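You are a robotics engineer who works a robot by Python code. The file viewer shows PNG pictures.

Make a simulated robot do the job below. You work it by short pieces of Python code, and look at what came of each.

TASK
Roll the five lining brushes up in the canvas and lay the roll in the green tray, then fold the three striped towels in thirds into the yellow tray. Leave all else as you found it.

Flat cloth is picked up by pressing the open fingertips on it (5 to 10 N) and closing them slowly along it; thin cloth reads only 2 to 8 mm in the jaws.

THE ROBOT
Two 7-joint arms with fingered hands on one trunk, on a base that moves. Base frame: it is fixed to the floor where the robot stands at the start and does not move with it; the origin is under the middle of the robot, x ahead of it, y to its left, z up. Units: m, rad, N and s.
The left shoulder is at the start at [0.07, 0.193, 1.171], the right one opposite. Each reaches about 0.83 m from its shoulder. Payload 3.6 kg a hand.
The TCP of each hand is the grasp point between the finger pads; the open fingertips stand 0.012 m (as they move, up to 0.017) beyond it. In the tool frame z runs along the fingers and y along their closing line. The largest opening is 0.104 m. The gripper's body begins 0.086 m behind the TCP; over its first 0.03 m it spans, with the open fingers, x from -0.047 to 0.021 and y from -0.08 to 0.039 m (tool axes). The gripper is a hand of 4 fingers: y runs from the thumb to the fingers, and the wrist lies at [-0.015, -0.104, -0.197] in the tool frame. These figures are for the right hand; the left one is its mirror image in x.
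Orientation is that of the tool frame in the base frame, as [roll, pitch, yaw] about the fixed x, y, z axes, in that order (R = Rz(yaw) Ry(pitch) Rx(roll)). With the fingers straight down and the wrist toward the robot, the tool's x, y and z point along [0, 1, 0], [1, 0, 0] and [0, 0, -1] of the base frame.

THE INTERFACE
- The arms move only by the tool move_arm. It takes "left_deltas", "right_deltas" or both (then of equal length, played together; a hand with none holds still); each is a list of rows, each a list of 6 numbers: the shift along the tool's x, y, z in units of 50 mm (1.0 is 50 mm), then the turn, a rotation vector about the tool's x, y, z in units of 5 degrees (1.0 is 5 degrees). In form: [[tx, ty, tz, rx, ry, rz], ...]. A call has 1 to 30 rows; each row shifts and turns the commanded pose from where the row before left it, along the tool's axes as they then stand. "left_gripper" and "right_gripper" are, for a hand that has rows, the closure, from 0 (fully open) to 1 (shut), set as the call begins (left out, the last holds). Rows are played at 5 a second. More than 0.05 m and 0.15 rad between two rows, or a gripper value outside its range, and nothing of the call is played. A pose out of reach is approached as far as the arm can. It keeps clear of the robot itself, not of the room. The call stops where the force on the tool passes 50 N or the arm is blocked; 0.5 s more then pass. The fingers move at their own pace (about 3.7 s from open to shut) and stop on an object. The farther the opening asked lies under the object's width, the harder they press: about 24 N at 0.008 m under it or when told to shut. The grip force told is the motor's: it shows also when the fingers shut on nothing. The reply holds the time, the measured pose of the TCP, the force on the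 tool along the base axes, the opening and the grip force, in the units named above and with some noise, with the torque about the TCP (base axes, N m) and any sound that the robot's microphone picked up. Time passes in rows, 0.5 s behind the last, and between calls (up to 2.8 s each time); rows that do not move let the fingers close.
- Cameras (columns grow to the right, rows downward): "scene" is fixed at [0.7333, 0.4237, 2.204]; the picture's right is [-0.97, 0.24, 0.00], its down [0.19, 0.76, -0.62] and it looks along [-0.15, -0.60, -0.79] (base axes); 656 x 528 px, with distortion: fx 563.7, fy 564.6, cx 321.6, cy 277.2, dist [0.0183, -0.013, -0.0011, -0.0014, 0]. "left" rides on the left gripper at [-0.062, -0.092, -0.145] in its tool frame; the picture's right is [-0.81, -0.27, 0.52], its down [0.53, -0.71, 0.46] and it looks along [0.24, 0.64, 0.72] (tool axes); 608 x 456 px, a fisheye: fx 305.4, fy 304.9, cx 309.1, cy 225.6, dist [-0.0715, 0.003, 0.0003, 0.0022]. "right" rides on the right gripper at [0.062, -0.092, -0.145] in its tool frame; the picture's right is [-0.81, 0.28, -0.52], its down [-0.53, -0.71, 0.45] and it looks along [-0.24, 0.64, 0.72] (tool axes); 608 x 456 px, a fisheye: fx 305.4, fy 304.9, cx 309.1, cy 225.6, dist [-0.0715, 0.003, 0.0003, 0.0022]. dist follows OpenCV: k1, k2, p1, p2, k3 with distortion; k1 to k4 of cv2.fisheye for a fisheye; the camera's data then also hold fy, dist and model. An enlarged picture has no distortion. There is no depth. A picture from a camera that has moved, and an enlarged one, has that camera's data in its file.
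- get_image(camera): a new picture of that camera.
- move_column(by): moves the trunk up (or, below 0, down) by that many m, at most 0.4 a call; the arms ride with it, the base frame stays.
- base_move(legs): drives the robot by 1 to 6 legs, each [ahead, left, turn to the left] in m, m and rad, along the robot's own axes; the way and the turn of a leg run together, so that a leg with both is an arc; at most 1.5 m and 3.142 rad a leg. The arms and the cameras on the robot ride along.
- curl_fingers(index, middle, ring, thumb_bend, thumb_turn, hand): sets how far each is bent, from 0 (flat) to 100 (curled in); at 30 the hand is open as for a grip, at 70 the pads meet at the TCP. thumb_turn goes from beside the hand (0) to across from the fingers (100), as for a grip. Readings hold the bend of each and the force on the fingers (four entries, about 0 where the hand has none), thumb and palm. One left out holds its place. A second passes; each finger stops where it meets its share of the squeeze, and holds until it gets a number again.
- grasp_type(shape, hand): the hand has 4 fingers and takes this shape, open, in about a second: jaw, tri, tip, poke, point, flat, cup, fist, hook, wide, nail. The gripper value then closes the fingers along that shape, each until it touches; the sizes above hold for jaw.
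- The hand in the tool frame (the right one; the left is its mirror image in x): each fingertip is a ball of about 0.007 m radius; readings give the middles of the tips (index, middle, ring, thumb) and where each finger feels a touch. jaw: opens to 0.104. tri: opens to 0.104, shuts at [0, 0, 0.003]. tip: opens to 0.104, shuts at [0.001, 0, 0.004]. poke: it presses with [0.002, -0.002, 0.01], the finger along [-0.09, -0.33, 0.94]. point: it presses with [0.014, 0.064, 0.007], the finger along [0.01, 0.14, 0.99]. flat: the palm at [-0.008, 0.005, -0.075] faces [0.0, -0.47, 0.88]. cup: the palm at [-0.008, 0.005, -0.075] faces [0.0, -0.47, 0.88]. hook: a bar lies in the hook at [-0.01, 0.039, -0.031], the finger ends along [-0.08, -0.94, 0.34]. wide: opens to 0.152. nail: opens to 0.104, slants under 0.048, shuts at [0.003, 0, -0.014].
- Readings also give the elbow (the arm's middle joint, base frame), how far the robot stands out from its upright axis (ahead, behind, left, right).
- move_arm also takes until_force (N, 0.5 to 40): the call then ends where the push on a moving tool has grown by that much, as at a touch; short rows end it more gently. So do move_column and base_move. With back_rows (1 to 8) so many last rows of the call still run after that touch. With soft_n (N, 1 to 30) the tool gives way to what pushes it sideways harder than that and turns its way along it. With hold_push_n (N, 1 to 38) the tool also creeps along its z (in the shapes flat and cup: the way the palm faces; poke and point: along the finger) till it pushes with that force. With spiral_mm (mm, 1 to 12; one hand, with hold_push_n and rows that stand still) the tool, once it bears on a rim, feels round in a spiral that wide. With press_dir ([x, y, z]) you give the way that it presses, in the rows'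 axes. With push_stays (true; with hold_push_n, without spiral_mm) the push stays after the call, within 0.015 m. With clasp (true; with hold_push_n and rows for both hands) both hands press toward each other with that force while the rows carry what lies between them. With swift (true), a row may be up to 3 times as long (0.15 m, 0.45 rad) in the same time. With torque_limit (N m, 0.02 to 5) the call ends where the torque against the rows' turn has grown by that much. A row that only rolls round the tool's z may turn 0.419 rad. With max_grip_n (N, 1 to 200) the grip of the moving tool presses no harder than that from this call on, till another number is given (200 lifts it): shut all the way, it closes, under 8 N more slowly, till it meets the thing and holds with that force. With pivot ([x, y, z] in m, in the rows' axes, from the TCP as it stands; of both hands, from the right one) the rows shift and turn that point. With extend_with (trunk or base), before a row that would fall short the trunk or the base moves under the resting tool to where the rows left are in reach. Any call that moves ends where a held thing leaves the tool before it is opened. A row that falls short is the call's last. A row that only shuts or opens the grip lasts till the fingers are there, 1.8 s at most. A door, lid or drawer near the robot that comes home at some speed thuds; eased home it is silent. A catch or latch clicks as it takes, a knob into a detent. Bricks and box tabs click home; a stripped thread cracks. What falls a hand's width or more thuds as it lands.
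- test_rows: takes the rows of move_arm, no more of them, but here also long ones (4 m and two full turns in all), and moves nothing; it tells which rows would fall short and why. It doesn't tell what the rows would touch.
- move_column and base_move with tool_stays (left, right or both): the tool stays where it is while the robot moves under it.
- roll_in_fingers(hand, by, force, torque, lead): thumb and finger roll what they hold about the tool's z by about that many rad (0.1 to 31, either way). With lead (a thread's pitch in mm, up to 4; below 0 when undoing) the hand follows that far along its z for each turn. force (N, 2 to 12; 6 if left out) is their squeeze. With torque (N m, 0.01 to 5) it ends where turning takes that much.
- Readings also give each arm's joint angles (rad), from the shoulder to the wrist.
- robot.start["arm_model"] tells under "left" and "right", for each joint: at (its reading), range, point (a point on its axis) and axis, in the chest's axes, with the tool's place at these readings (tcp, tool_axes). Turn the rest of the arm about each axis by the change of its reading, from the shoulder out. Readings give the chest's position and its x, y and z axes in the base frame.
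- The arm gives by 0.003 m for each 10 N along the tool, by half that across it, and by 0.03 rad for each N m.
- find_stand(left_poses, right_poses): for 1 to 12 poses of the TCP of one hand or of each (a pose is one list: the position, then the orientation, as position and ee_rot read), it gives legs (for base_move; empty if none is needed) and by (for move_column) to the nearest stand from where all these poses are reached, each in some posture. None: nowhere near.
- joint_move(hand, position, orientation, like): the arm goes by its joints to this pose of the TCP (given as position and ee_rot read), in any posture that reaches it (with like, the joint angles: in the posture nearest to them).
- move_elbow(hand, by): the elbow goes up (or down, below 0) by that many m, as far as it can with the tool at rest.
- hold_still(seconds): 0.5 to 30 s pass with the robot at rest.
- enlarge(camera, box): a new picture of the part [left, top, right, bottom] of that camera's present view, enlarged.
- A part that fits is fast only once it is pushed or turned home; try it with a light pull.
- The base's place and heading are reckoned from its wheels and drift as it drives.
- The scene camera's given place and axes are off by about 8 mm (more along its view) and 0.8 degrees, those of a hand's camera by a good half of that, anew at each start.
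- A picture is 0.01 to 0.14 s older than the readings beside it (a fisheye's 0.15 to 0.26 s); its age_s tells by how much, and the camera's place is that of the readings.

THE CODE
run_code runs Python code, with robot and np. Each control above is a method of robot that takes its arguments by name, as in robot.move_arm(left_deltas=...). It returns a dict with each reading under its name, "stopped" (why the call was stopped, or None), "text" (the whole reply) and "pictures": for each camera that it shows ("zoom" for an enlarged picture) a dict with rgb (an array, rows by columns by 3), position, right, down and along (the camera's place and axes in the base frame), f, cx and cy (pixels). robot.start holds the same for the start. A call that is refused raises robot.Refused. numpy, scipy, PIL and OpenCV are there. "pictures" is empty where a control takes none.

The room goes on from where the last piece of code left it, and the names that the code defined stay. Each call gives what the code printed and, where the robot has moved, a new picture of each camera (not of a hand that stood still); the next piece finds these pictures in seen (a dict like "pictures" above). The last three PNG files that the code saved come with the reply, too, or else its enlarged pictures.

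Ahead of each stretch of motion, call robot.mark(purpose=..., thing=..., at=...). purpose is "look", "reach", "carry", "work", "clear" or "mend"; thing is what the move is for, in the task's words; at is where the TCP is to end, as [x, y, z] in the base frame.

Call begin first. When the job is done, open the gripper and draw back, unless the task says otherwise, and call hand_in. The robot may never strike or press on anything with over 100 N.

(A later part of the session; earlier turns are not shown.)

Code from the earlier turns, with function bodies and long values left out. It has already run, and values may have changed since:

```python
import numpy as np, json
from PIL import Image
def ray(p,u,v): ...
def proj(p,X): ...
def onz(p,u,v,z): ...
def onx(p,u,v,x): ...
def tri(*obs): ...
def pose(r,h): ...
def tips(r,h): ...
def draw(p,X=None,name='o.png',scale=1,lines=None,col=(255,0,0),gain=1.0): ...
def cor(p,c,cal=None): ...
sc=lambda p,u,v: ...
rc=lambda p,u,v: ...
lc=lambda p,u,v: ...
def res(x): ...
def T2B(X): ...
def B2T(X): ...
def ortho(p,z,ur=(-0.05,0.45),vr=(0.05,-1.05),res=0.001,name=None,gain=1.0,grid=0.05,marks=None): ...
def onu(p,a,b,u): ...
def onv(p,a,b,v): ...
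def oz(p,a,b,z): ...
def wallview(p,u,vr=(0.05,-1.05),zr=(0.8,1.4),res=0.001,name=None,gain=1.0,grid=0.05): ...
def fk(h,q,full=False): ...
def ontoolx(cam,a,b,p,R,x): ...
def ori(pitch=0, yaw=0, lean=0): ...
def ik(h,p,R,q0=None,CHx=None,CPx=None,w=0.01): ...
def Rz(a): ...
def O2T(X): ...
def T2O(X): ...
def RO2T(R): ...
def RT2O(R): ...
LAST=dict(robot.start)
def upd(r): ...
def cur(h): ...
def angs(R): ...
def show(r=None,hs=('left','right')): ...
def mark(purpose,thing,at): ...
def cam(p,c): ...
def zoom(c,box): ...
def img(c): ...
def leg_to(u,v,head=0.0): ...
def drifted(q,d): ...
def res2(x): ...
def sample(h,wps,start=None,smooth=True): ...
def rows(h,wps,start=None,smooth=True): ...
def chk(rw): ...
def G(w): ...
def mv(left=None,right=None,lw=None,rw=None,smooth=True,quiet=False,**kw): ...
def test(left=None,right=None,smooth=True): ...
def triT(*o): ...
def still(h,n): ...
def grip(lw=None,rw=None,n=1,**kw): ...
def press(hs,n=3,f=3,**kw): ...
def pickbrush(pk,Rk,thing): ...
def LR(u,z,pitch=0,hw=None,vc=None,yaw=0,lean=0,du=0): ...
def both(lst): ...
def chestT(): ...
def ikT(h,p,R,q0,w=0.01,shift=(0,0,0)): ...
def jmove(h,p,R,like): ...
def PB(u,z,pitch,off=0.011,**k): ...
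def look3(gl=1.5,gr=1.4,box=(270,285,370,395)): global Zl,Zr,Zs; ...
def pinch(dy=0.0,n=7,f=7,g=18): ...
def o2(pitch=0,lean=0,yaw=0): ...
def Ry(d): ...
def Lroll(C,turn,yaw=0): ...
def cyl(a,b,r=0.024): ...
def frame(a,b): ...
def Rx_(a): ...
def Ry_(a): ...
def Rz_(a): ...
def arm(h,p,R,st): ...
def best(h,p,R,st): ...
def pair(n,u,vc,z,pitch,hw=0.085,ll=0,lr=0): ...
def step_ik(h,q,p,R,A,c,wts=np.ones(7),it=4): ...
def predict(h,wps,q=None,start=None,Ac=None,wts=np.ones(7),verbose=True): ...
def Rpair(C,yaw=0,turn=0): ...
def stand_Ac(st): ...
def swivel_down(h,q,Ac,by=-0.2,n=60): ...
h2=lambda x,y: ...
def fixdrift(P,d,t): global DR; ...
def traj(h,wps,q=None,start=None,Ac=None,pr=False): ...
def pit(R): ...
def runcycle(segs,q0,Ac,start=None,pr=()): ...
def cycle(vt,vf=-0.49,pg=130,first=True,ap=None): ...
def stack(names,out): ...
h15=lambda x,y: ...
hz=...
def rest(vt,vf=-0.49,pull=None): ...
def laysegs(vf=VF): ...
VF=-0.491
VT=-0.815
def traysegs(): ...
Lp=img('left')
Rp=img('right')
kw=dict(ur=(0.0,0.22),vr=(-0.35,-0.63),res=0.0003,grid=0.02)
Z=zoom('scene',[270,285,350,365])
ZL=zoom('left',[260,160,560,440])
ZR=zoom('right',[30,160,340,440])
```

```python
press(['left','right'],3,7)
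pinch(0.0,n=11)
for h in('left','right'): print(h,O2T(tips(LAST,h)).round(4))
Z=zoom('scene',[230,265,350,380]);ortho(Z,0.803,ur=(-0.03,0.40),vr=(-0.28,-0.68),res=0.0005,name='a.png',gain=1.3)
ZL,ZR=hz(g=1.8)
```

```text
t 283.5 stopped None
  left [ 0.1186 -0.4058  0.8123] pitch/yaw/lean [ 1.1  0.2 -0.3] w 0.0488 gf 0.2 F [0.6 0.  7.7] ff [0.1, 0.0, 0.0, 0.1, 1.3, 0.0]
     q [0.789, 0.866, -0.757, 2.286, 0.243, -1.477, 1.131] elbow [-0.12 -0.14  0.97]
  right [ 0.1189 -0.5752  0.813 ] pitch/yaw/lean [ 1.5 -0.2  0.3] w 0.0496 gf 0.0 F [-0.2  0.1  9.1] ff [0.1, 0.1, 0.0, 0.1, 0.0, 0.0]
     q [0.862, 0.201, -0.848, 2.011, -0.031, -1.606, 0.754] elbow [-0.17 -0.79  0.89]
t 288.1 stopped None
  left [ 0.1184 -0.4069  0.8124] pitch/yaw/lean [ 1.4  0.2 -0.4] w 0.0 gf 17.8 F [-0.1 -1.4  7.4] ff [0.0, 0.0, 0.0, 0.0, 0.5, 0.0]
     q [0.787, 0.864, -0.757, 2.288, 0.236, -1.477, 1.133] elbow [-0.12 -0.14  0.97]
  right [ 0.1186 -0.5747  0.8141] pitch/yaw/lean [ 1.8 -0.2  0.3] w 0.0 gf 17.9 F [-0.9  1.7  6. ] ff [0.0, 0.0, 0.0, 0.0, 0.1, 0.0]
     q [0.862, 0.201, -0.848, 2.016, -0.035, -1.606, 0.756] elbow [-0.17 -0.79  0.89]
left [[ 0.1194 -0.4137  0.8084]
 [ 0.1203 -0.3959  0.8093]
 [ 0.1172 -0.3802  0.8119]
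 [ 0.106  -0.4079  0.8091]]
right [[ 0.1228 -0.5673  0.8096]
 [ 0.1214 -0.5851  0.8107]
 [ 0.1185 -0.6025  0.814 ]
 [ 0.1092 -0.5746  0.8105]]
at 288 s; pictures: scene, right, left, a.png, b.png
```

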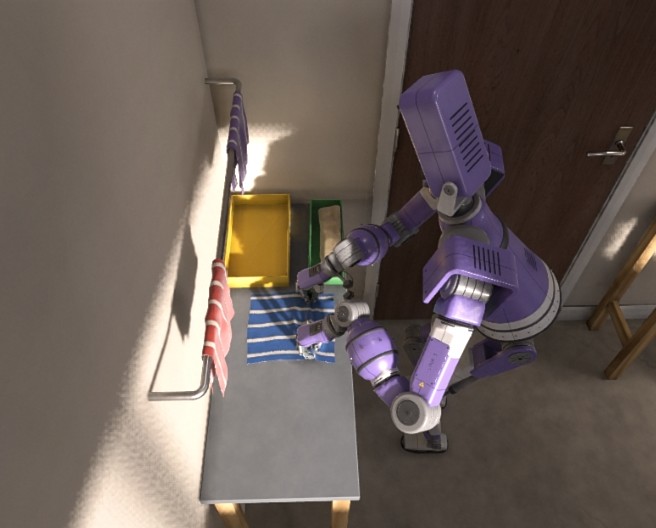

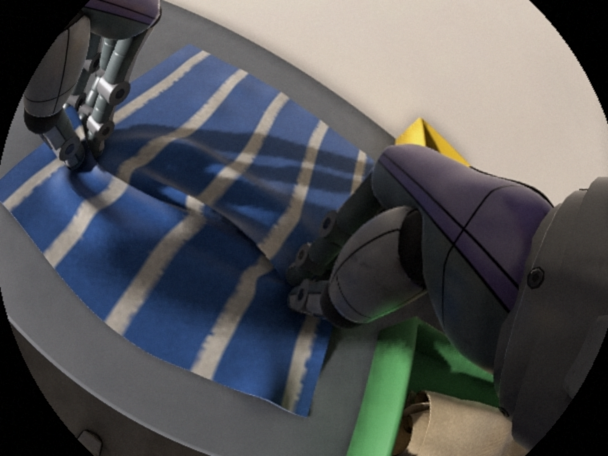

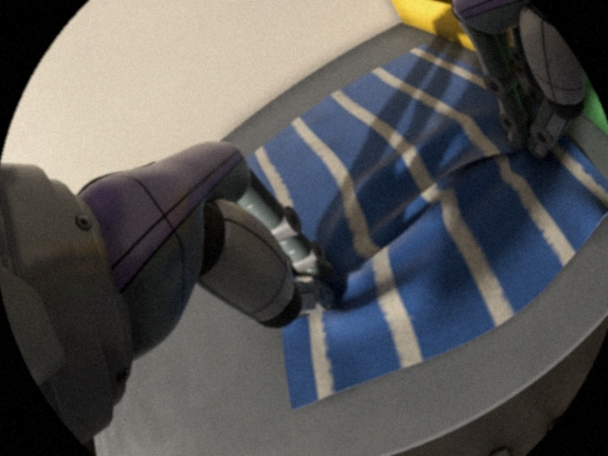

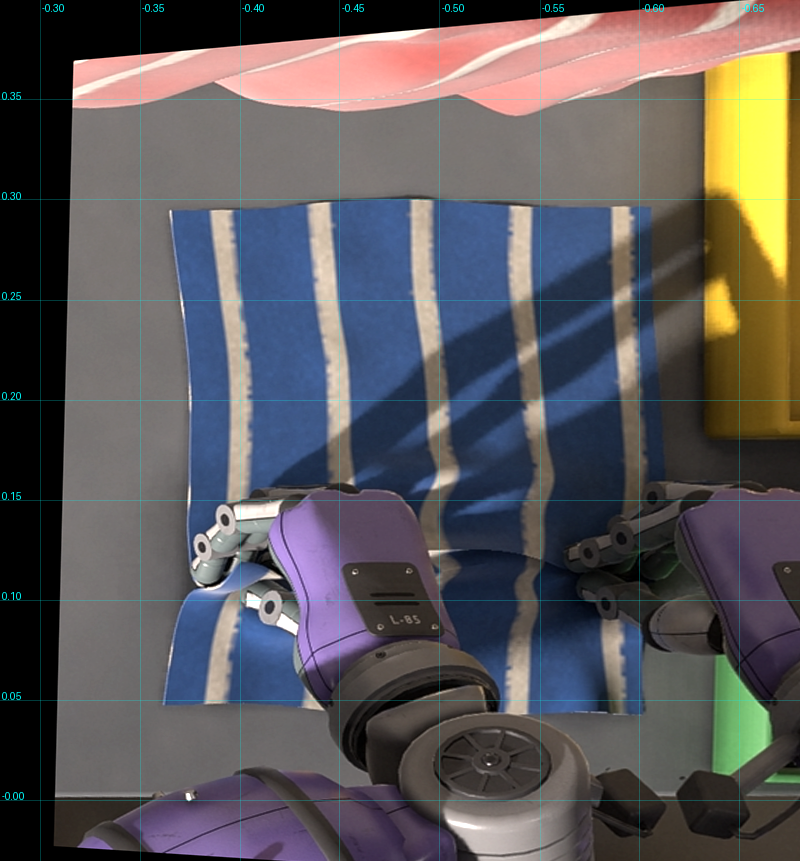

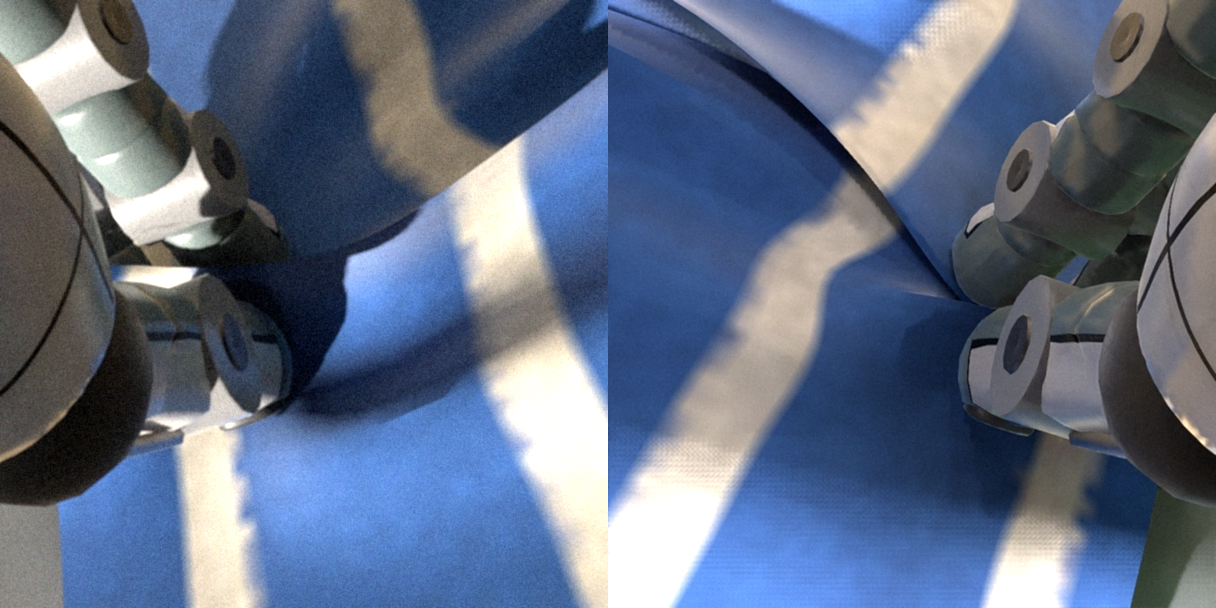

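```python
A1=zoom('left',[480,100,580,200]);A2=zoom('right',[265,255,345,335]);A3=zoom('right',[35,95,135,195]);A4=zoom('scene',[290,280,330,320])
Image.fromarray(np.clip(np.hstack([A1['rgb']*2.5,A2['rgb']*2.8]),0,255).astype(np.uint8)).save('a.png')
Image.fromarray(np.clip(A3['rgb']*2.0,0,255).astype(np.uint8)).save('b.png')
Image.fromarray(np.clip(A4['rgb']*2.2,0,255).astype(np.uint8)).save('c.png')
```

```text
at 288 s; pictures: a.png, b.png, c.png
```

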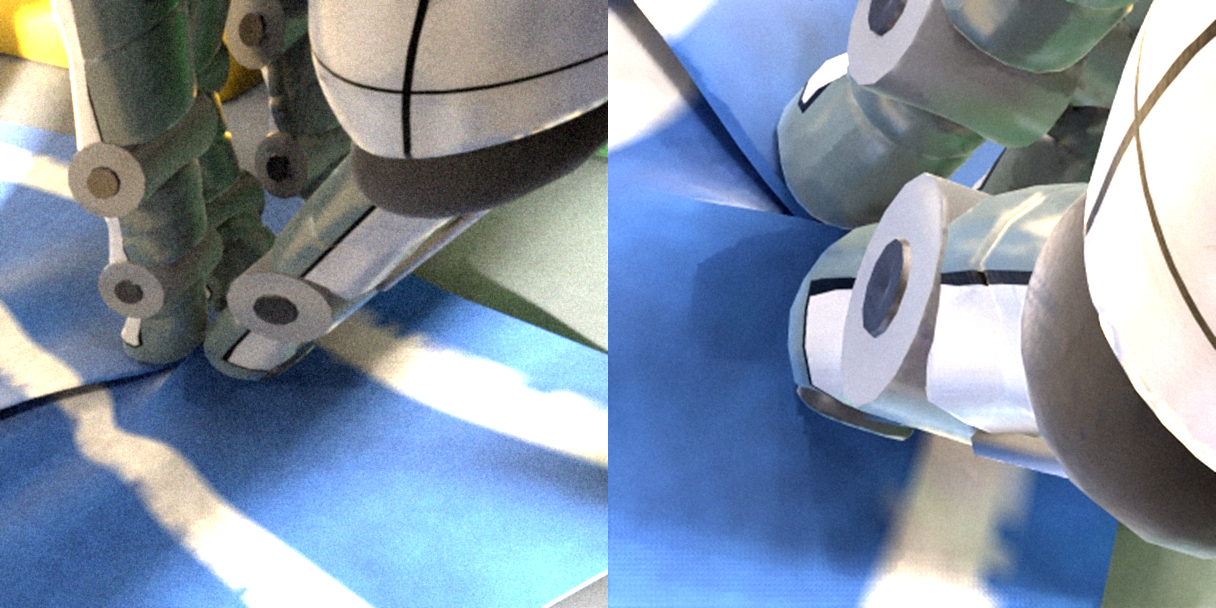

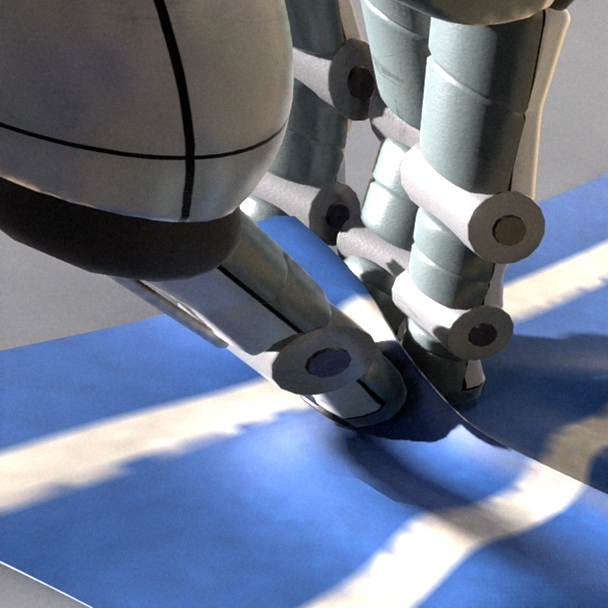

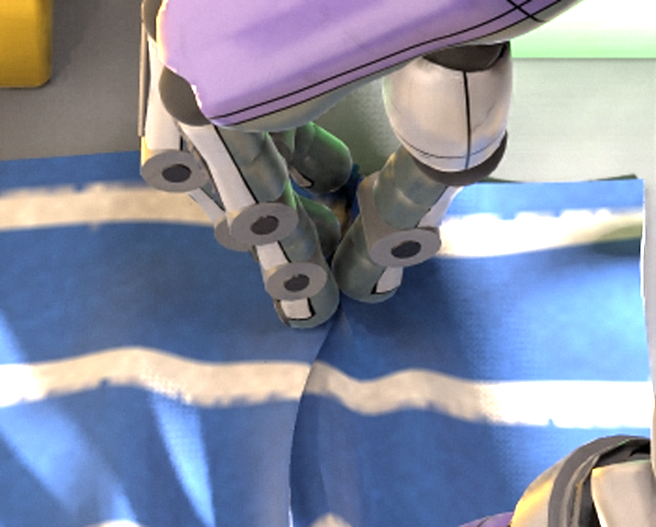

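```python
pr,Rr=cur('right')
mv(right=[(pr+[0,0,0.012],Rr,2),([0.123,-0.578,0.843],ori(1.5),5)],rw=0.05)
Z=zoom('scene',[270,275,350,355]);ZL=zoom('left',[330,130,590,330]);ZR=zoom('right',[90,150,350,420])
Image.fromarray(np.clip(Z['rgb']*1.8,0,255).astype(np.uint8)).resize((1312,1054),Image.BICUBIC).save('a.png')
Image.fromarray(np.clip(ZL['rgb']*2.0,0,255).astype(np.uint8)).resize((1216,1216),Image.BICUBIC).save('b.png')
Image.fromarray(np.clip(ZR['rgb']*2.0,0,255).astype(np.uint8)).resize((1216,1216),Image.BICUBIC).save('c.png')
```

```text
t 289.8 stopped None
  right [ 0.1233 -0.5788  0.8394] pitch/yaw/lean [ 1.4  0.1 -0.3] w 0.0492 gf 0.1 F [-0.2  0.1  0.1] ff [0.1, 0.0, 0.1, 0.0, 0.0, 0.1]
     q [0.951, 0.222, -0.869, 2.046, 0.04, -1.684, 0.78] elbow [-0.14 -0.8   0.9 ]
at 290 s; pictures: scene, right, a.png, b.png, c.png
```

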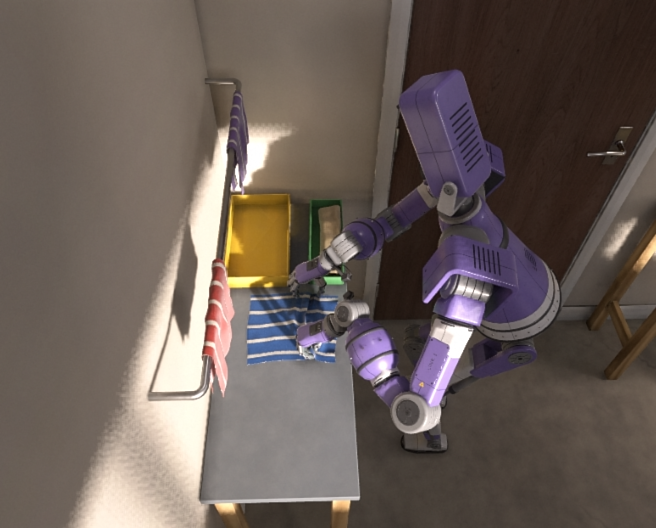

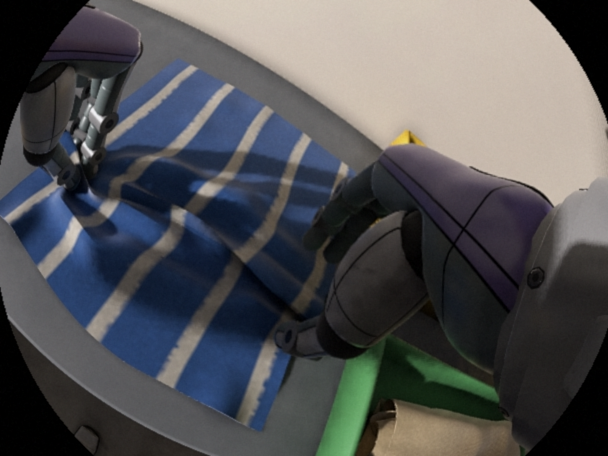

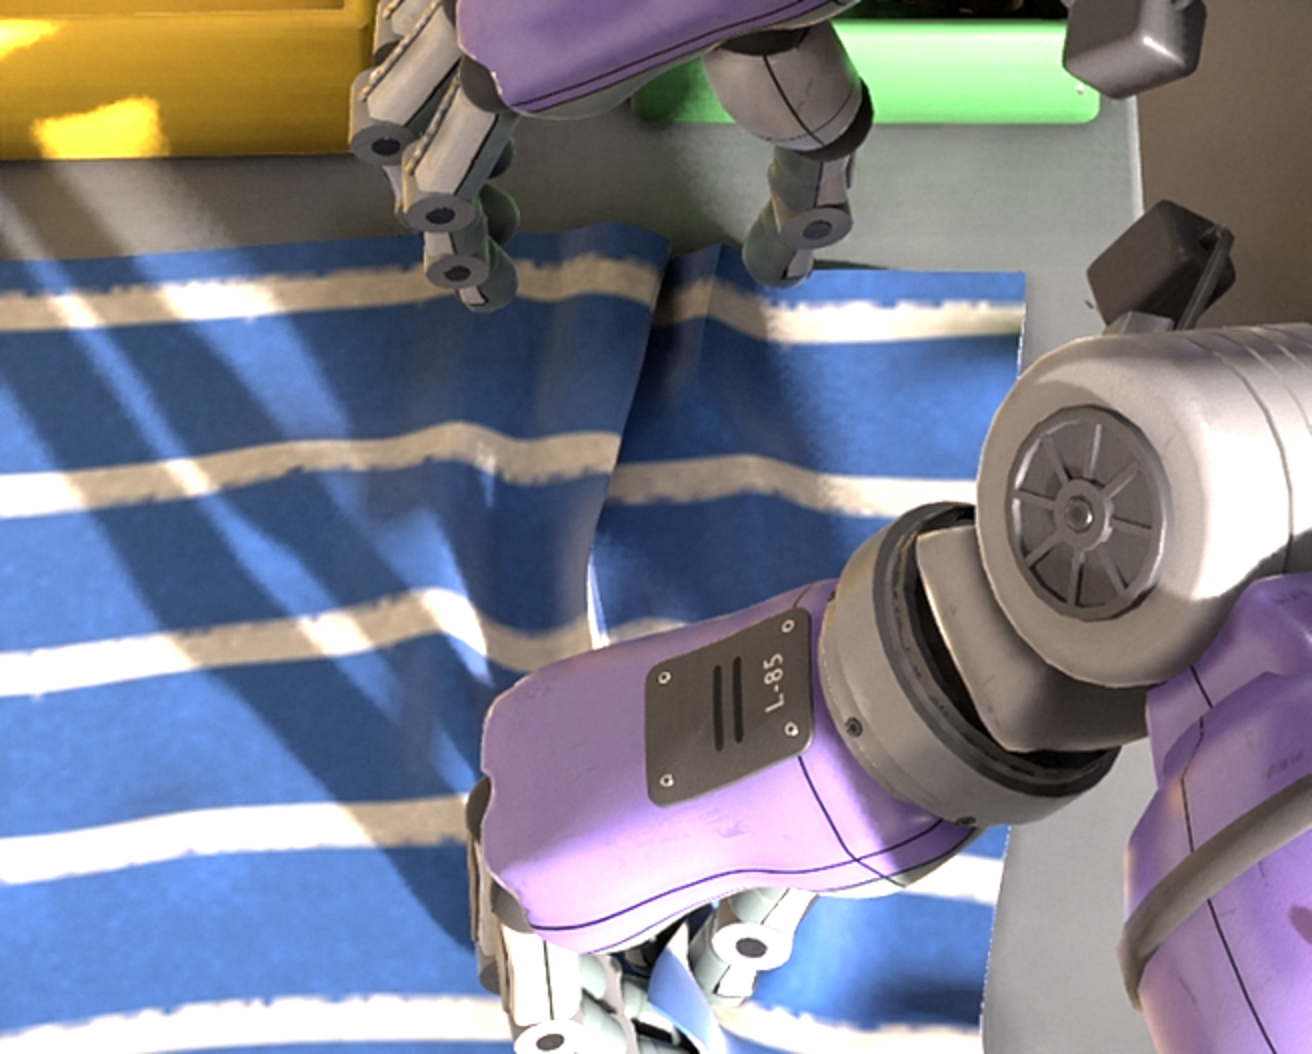

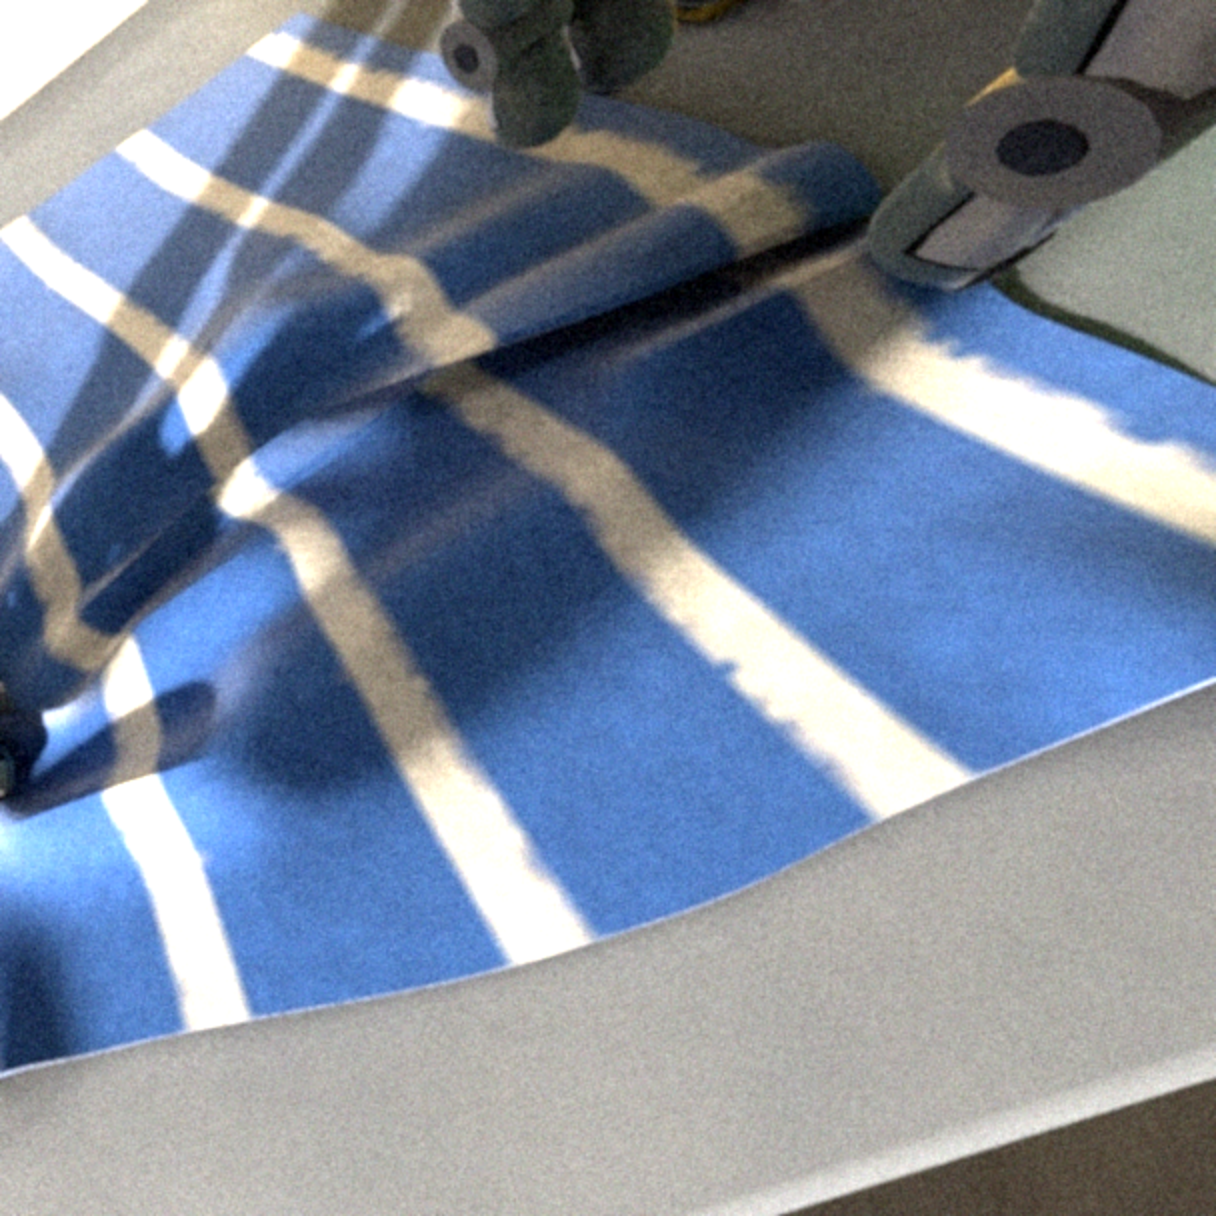

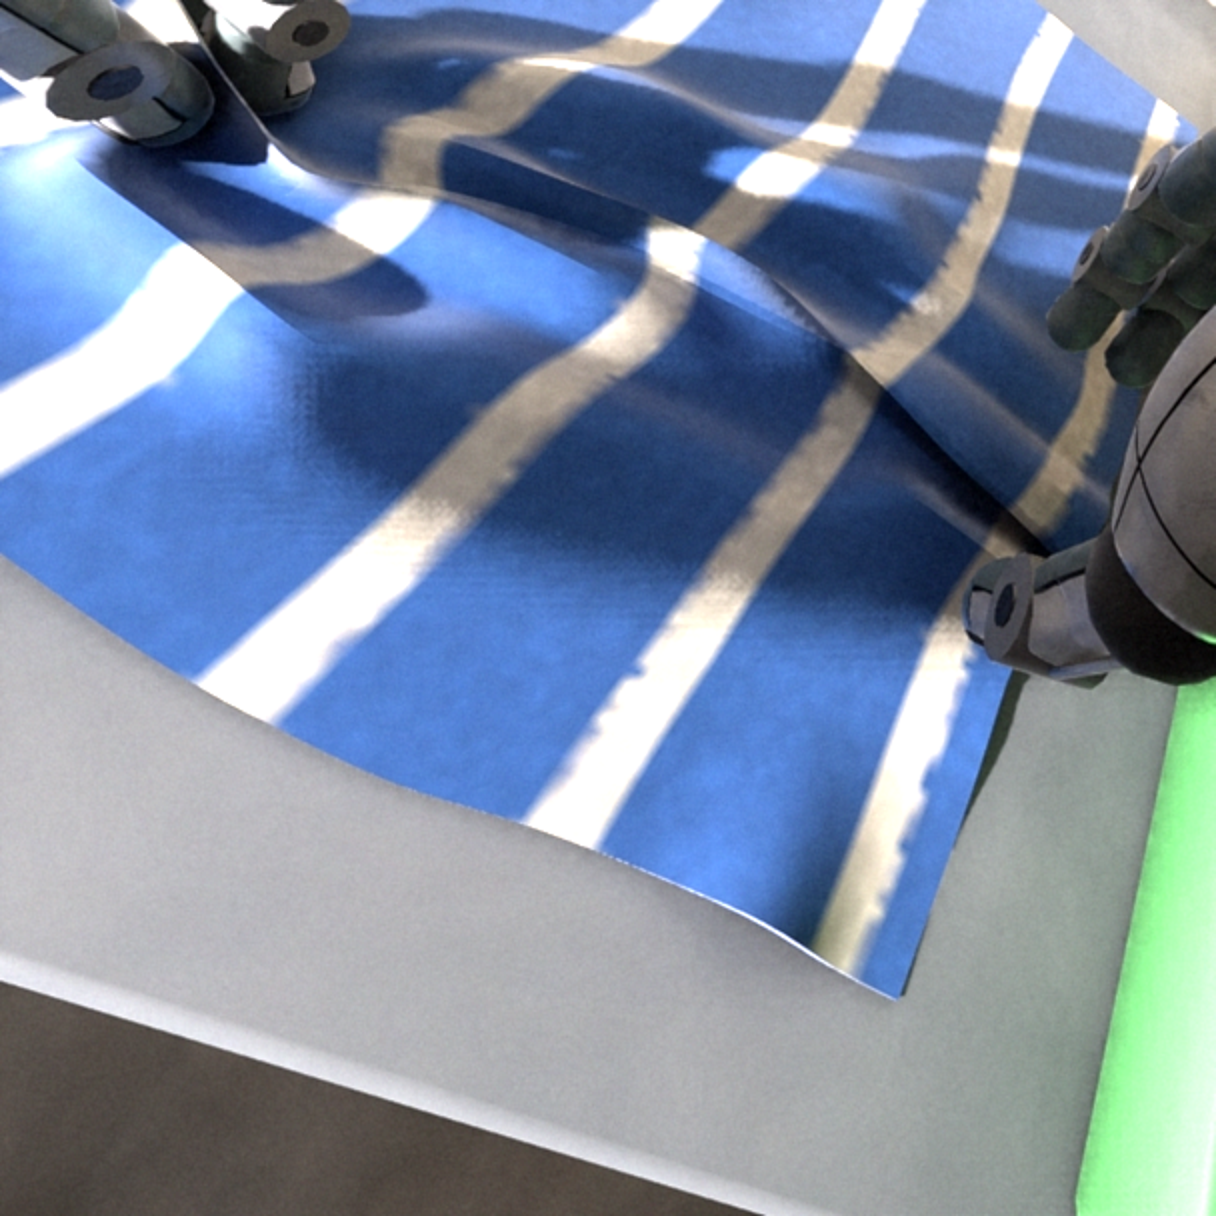

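```python
pl,Rl=cur('left')
mv(left=[([0.119,-0.404,0.852],ori(1.5),5)])
def look3(zs=[260,270,355,365],zl=[300,130,590,400],zr=[30,110,350,420]):
    Z=zoom('scene',zs);ZL=zoom('left',zl);ZR=zoom('right',zr)
    Image.fromarray(np.clip(Z['rgb']*1.7,0,255).astype(np.uint8)).resize((984,790),Image.BICUBIC).save('a.png')
    Image.fromarray(np.clip(ZL['rgb']*1.9,0,255).astype(np.uint8)).resize((912,912),Image.BICUBIC).save('b.png')
    Image.fromarray(np.clip(ZR['rgb']*1.9,0,255).astype(np.uint8)).resize((912,912),Image.BICUBIC).save('c.png')
    return Z,ZL,ZR
Z,ZL,ZR=look3()
```

```text
t 291.3 stopped None
  left [ 0.1186 -0.403   0.8483] pitch/yaw/lean [ 1.3 -0.3  0.3] w 0.0 gf 17.6 F [ 0.4 -0.2 -0.5] ff [0.1, 0.0, 0.0, 0.1, 0.0, 0.1]
     q [0.843, 0.88, -0.71, 2.36, 0.323, -1.576, 1.103] elbow [-0.11 -0.13  0.98]
at 291 s; pictures: scene, left, a.png, b.png, c.png
```

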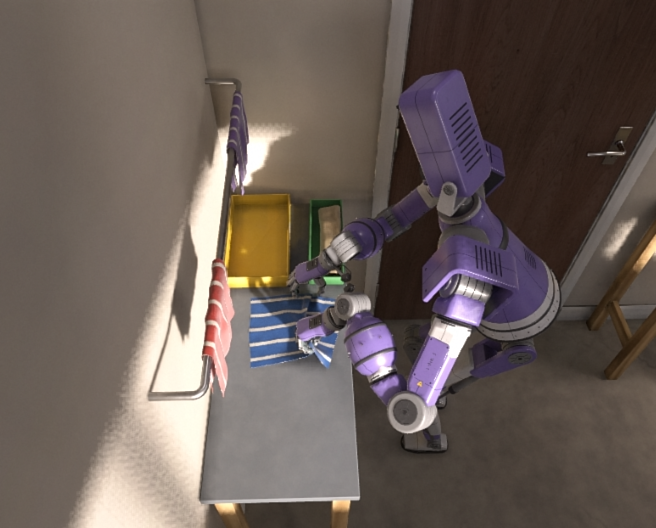

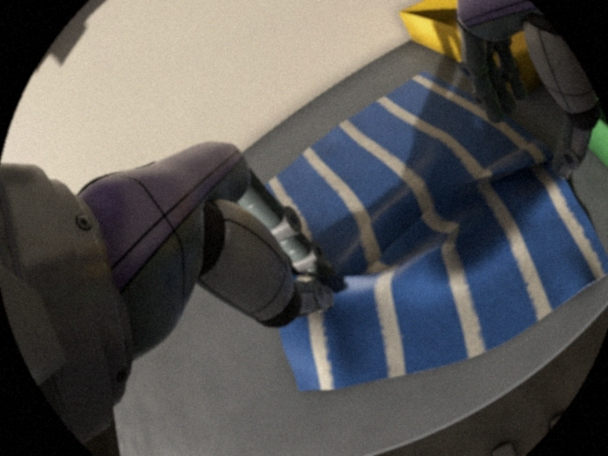

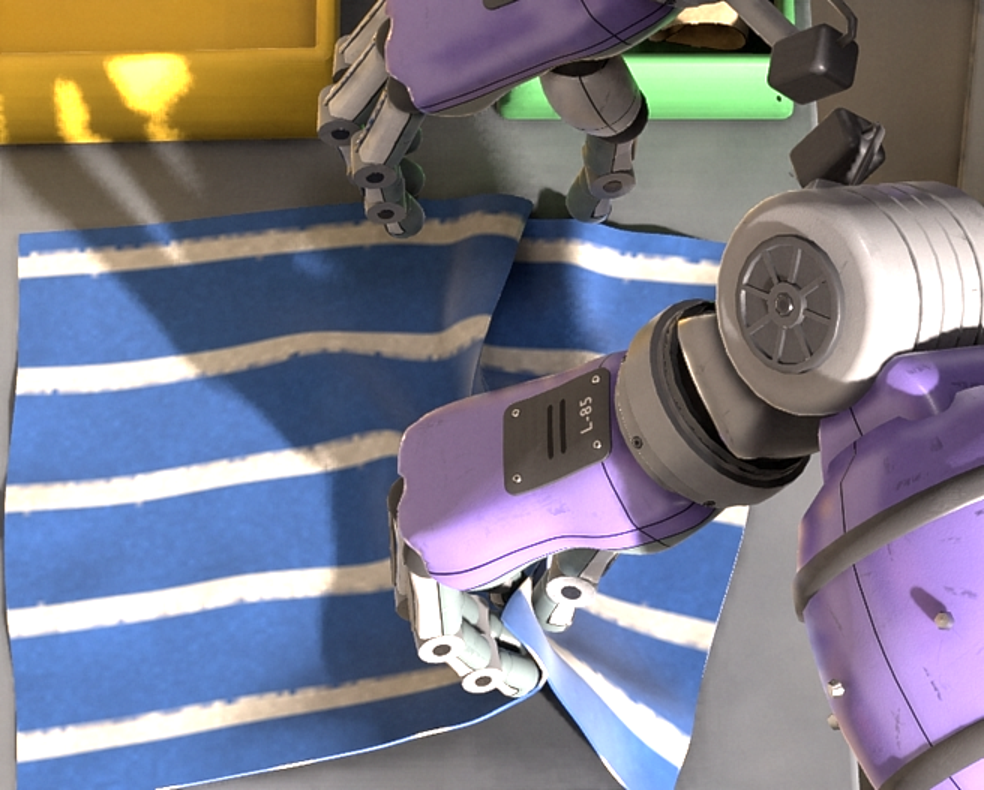

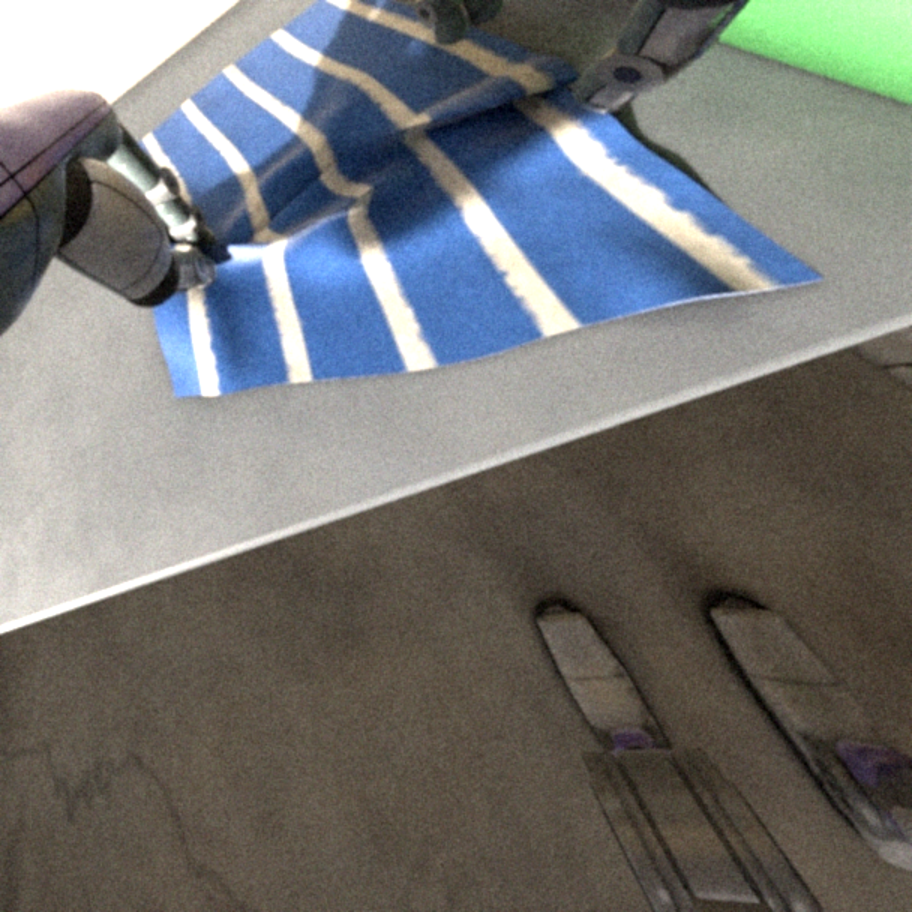

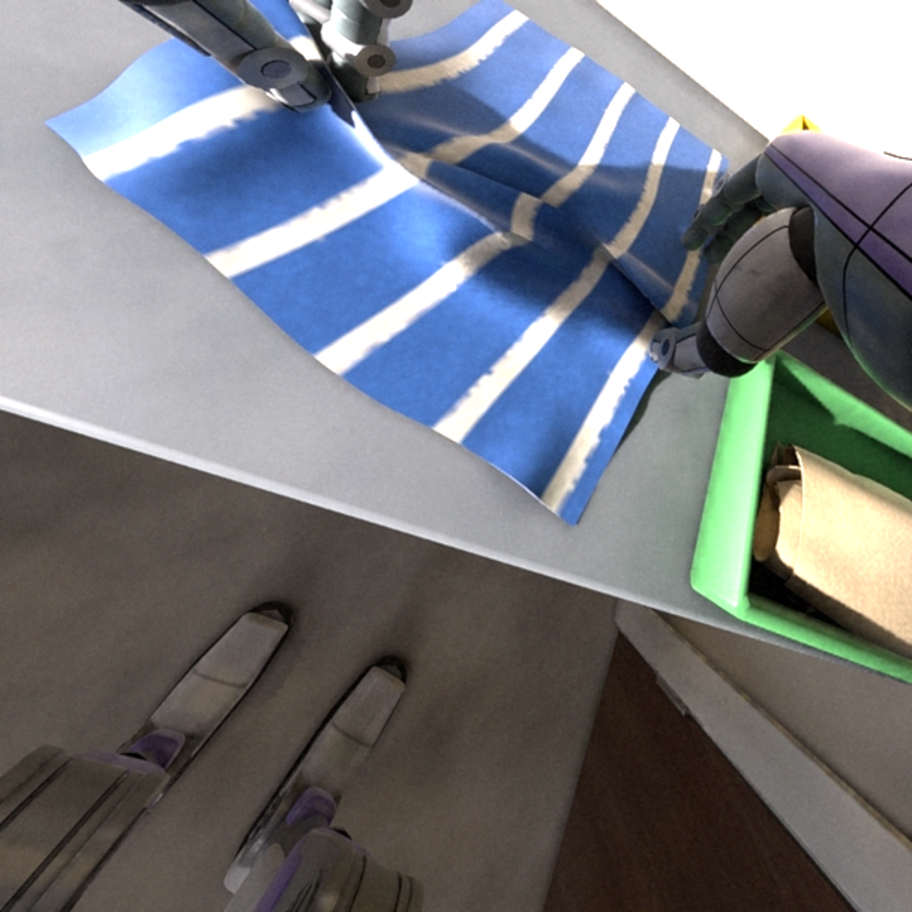

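```python
kw=dict(ur=(0.0,0.32),vr=(-0.36,-0.64),res=0.0004,grid=0.02)
Z=zoom('scene',[240,270,345,365]);ZL=zoom('left',[400,100,600,300]);ZR=zoom('right',[170,170,370,430])
ortho(Z,0.803,name='a.png',gain=1.6,**kw)
ortho(ZL,0.803,name='b.png',gain=1.9,**kw)
ortho(ZR,0.803,name='c.png',gain=1.9,**kw)
print(B2T(ZL['position']),B2T(ZR['position']))
```

```text
[ 0.0231 -0.4608  0.99  ] [ 0.0305 -0.5175  0.9795]
at 291 s; pictures: a.png, b.png, c.png
```

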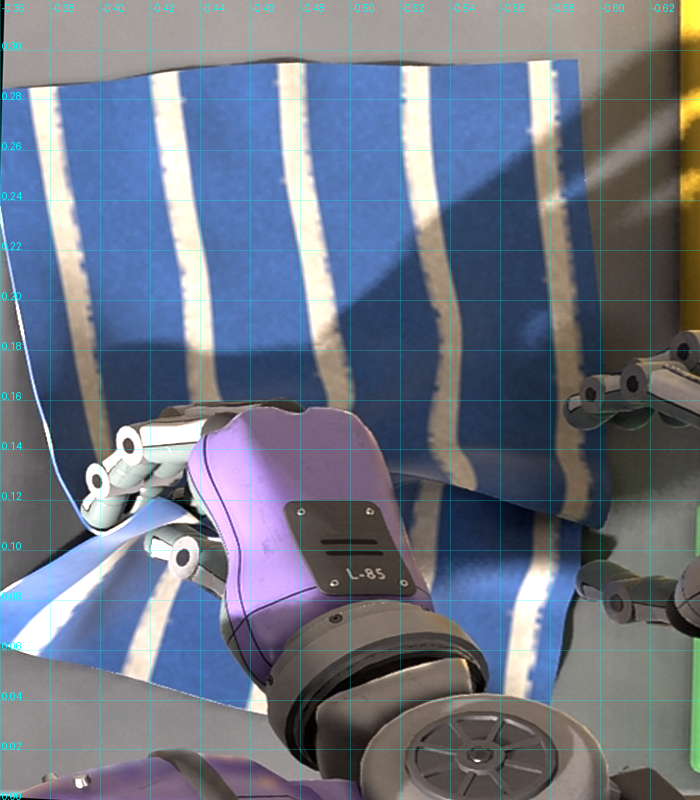

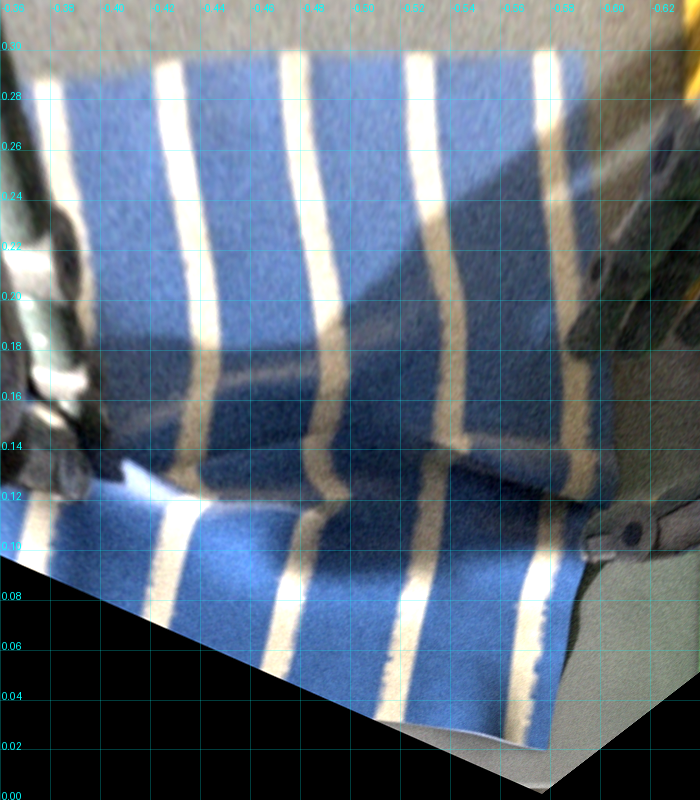

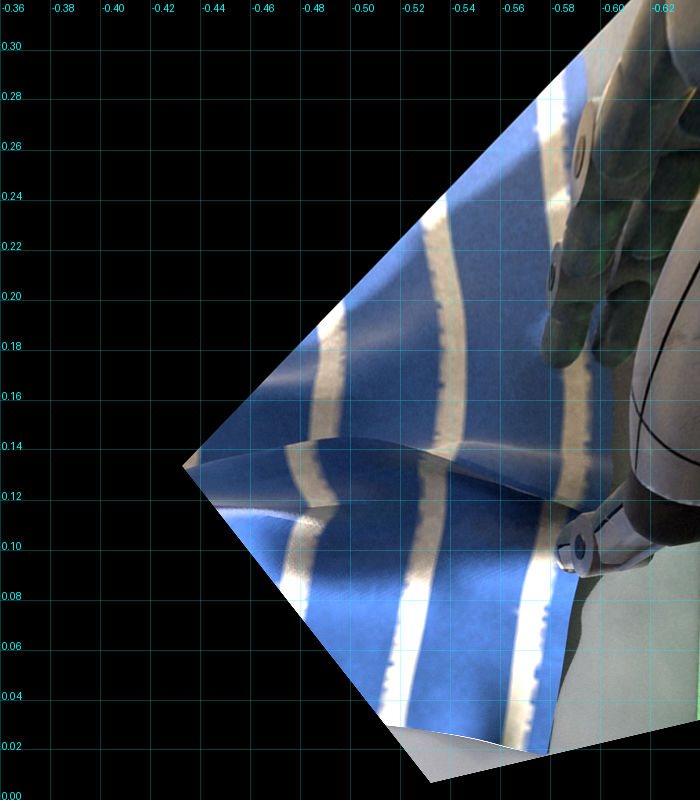

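```python
def bythumb(T,w,pitch,yaw=0):
    R=ori(pitch,yaw);return np.array(T)-R@np.array([0,-(w/2+0.0075),0.003]),R
T=[0.081,-0.563,0.8095]
a,Ra=bythumb([0.081,-0.565,0.835],0.008,14);b,Rb=bythumb(T,0.008,20)
go=dict(right=[(a,Ra,6),(b,Rb,4)])
t_=test(**go)
if 'every row' in t_['text']:
    mark('mend','blue striped towel',[0.117,-0.563,0.813])
    mv(**go,rw=0.008)
    print(O2T(tips(LAST,'right')).round(4))
    Z,ZL,ZR=look3(zs=[275,275,345,345],zl=[440,110,600,270],zr=[190,190,370,400])
```

```text
R (10, 0.0089, 0.037)
every row is in reach
right fingertips at the last pose, as now bent (base frame): [[0.556, -0.528, 0.824], [0.553, -0.545, 0.823], [0.548, -0.561, 0.827], [0.494, -0.522, 0.802]]
t 293.6 stopped None
  right [ 0.0906 -0.563   0.8172] pitch/yaw/lean [19.8 -0.   0. ] w 0.0072 gf 0.1 F [-0.9 -0.4  1.8] ff [0.1, 0.0, 0.0, 0.0, 0.0, 0.0]
     q [0.749, 0.33, -1.075, 2.161, -0.429, -1.424, 0.981] elbow [-0.21 -0.82  0.88]
[[ 0.1022 -0.5569  0.8155]
 [ 0.102  -0.5742  0.8175]
 [ 0.1024 -0.5913  0.8217]
 [ 0.0803 -0.5633  0.8098]]
at 294 s; pictures: scene, right, a.png, b.png, c.png
```

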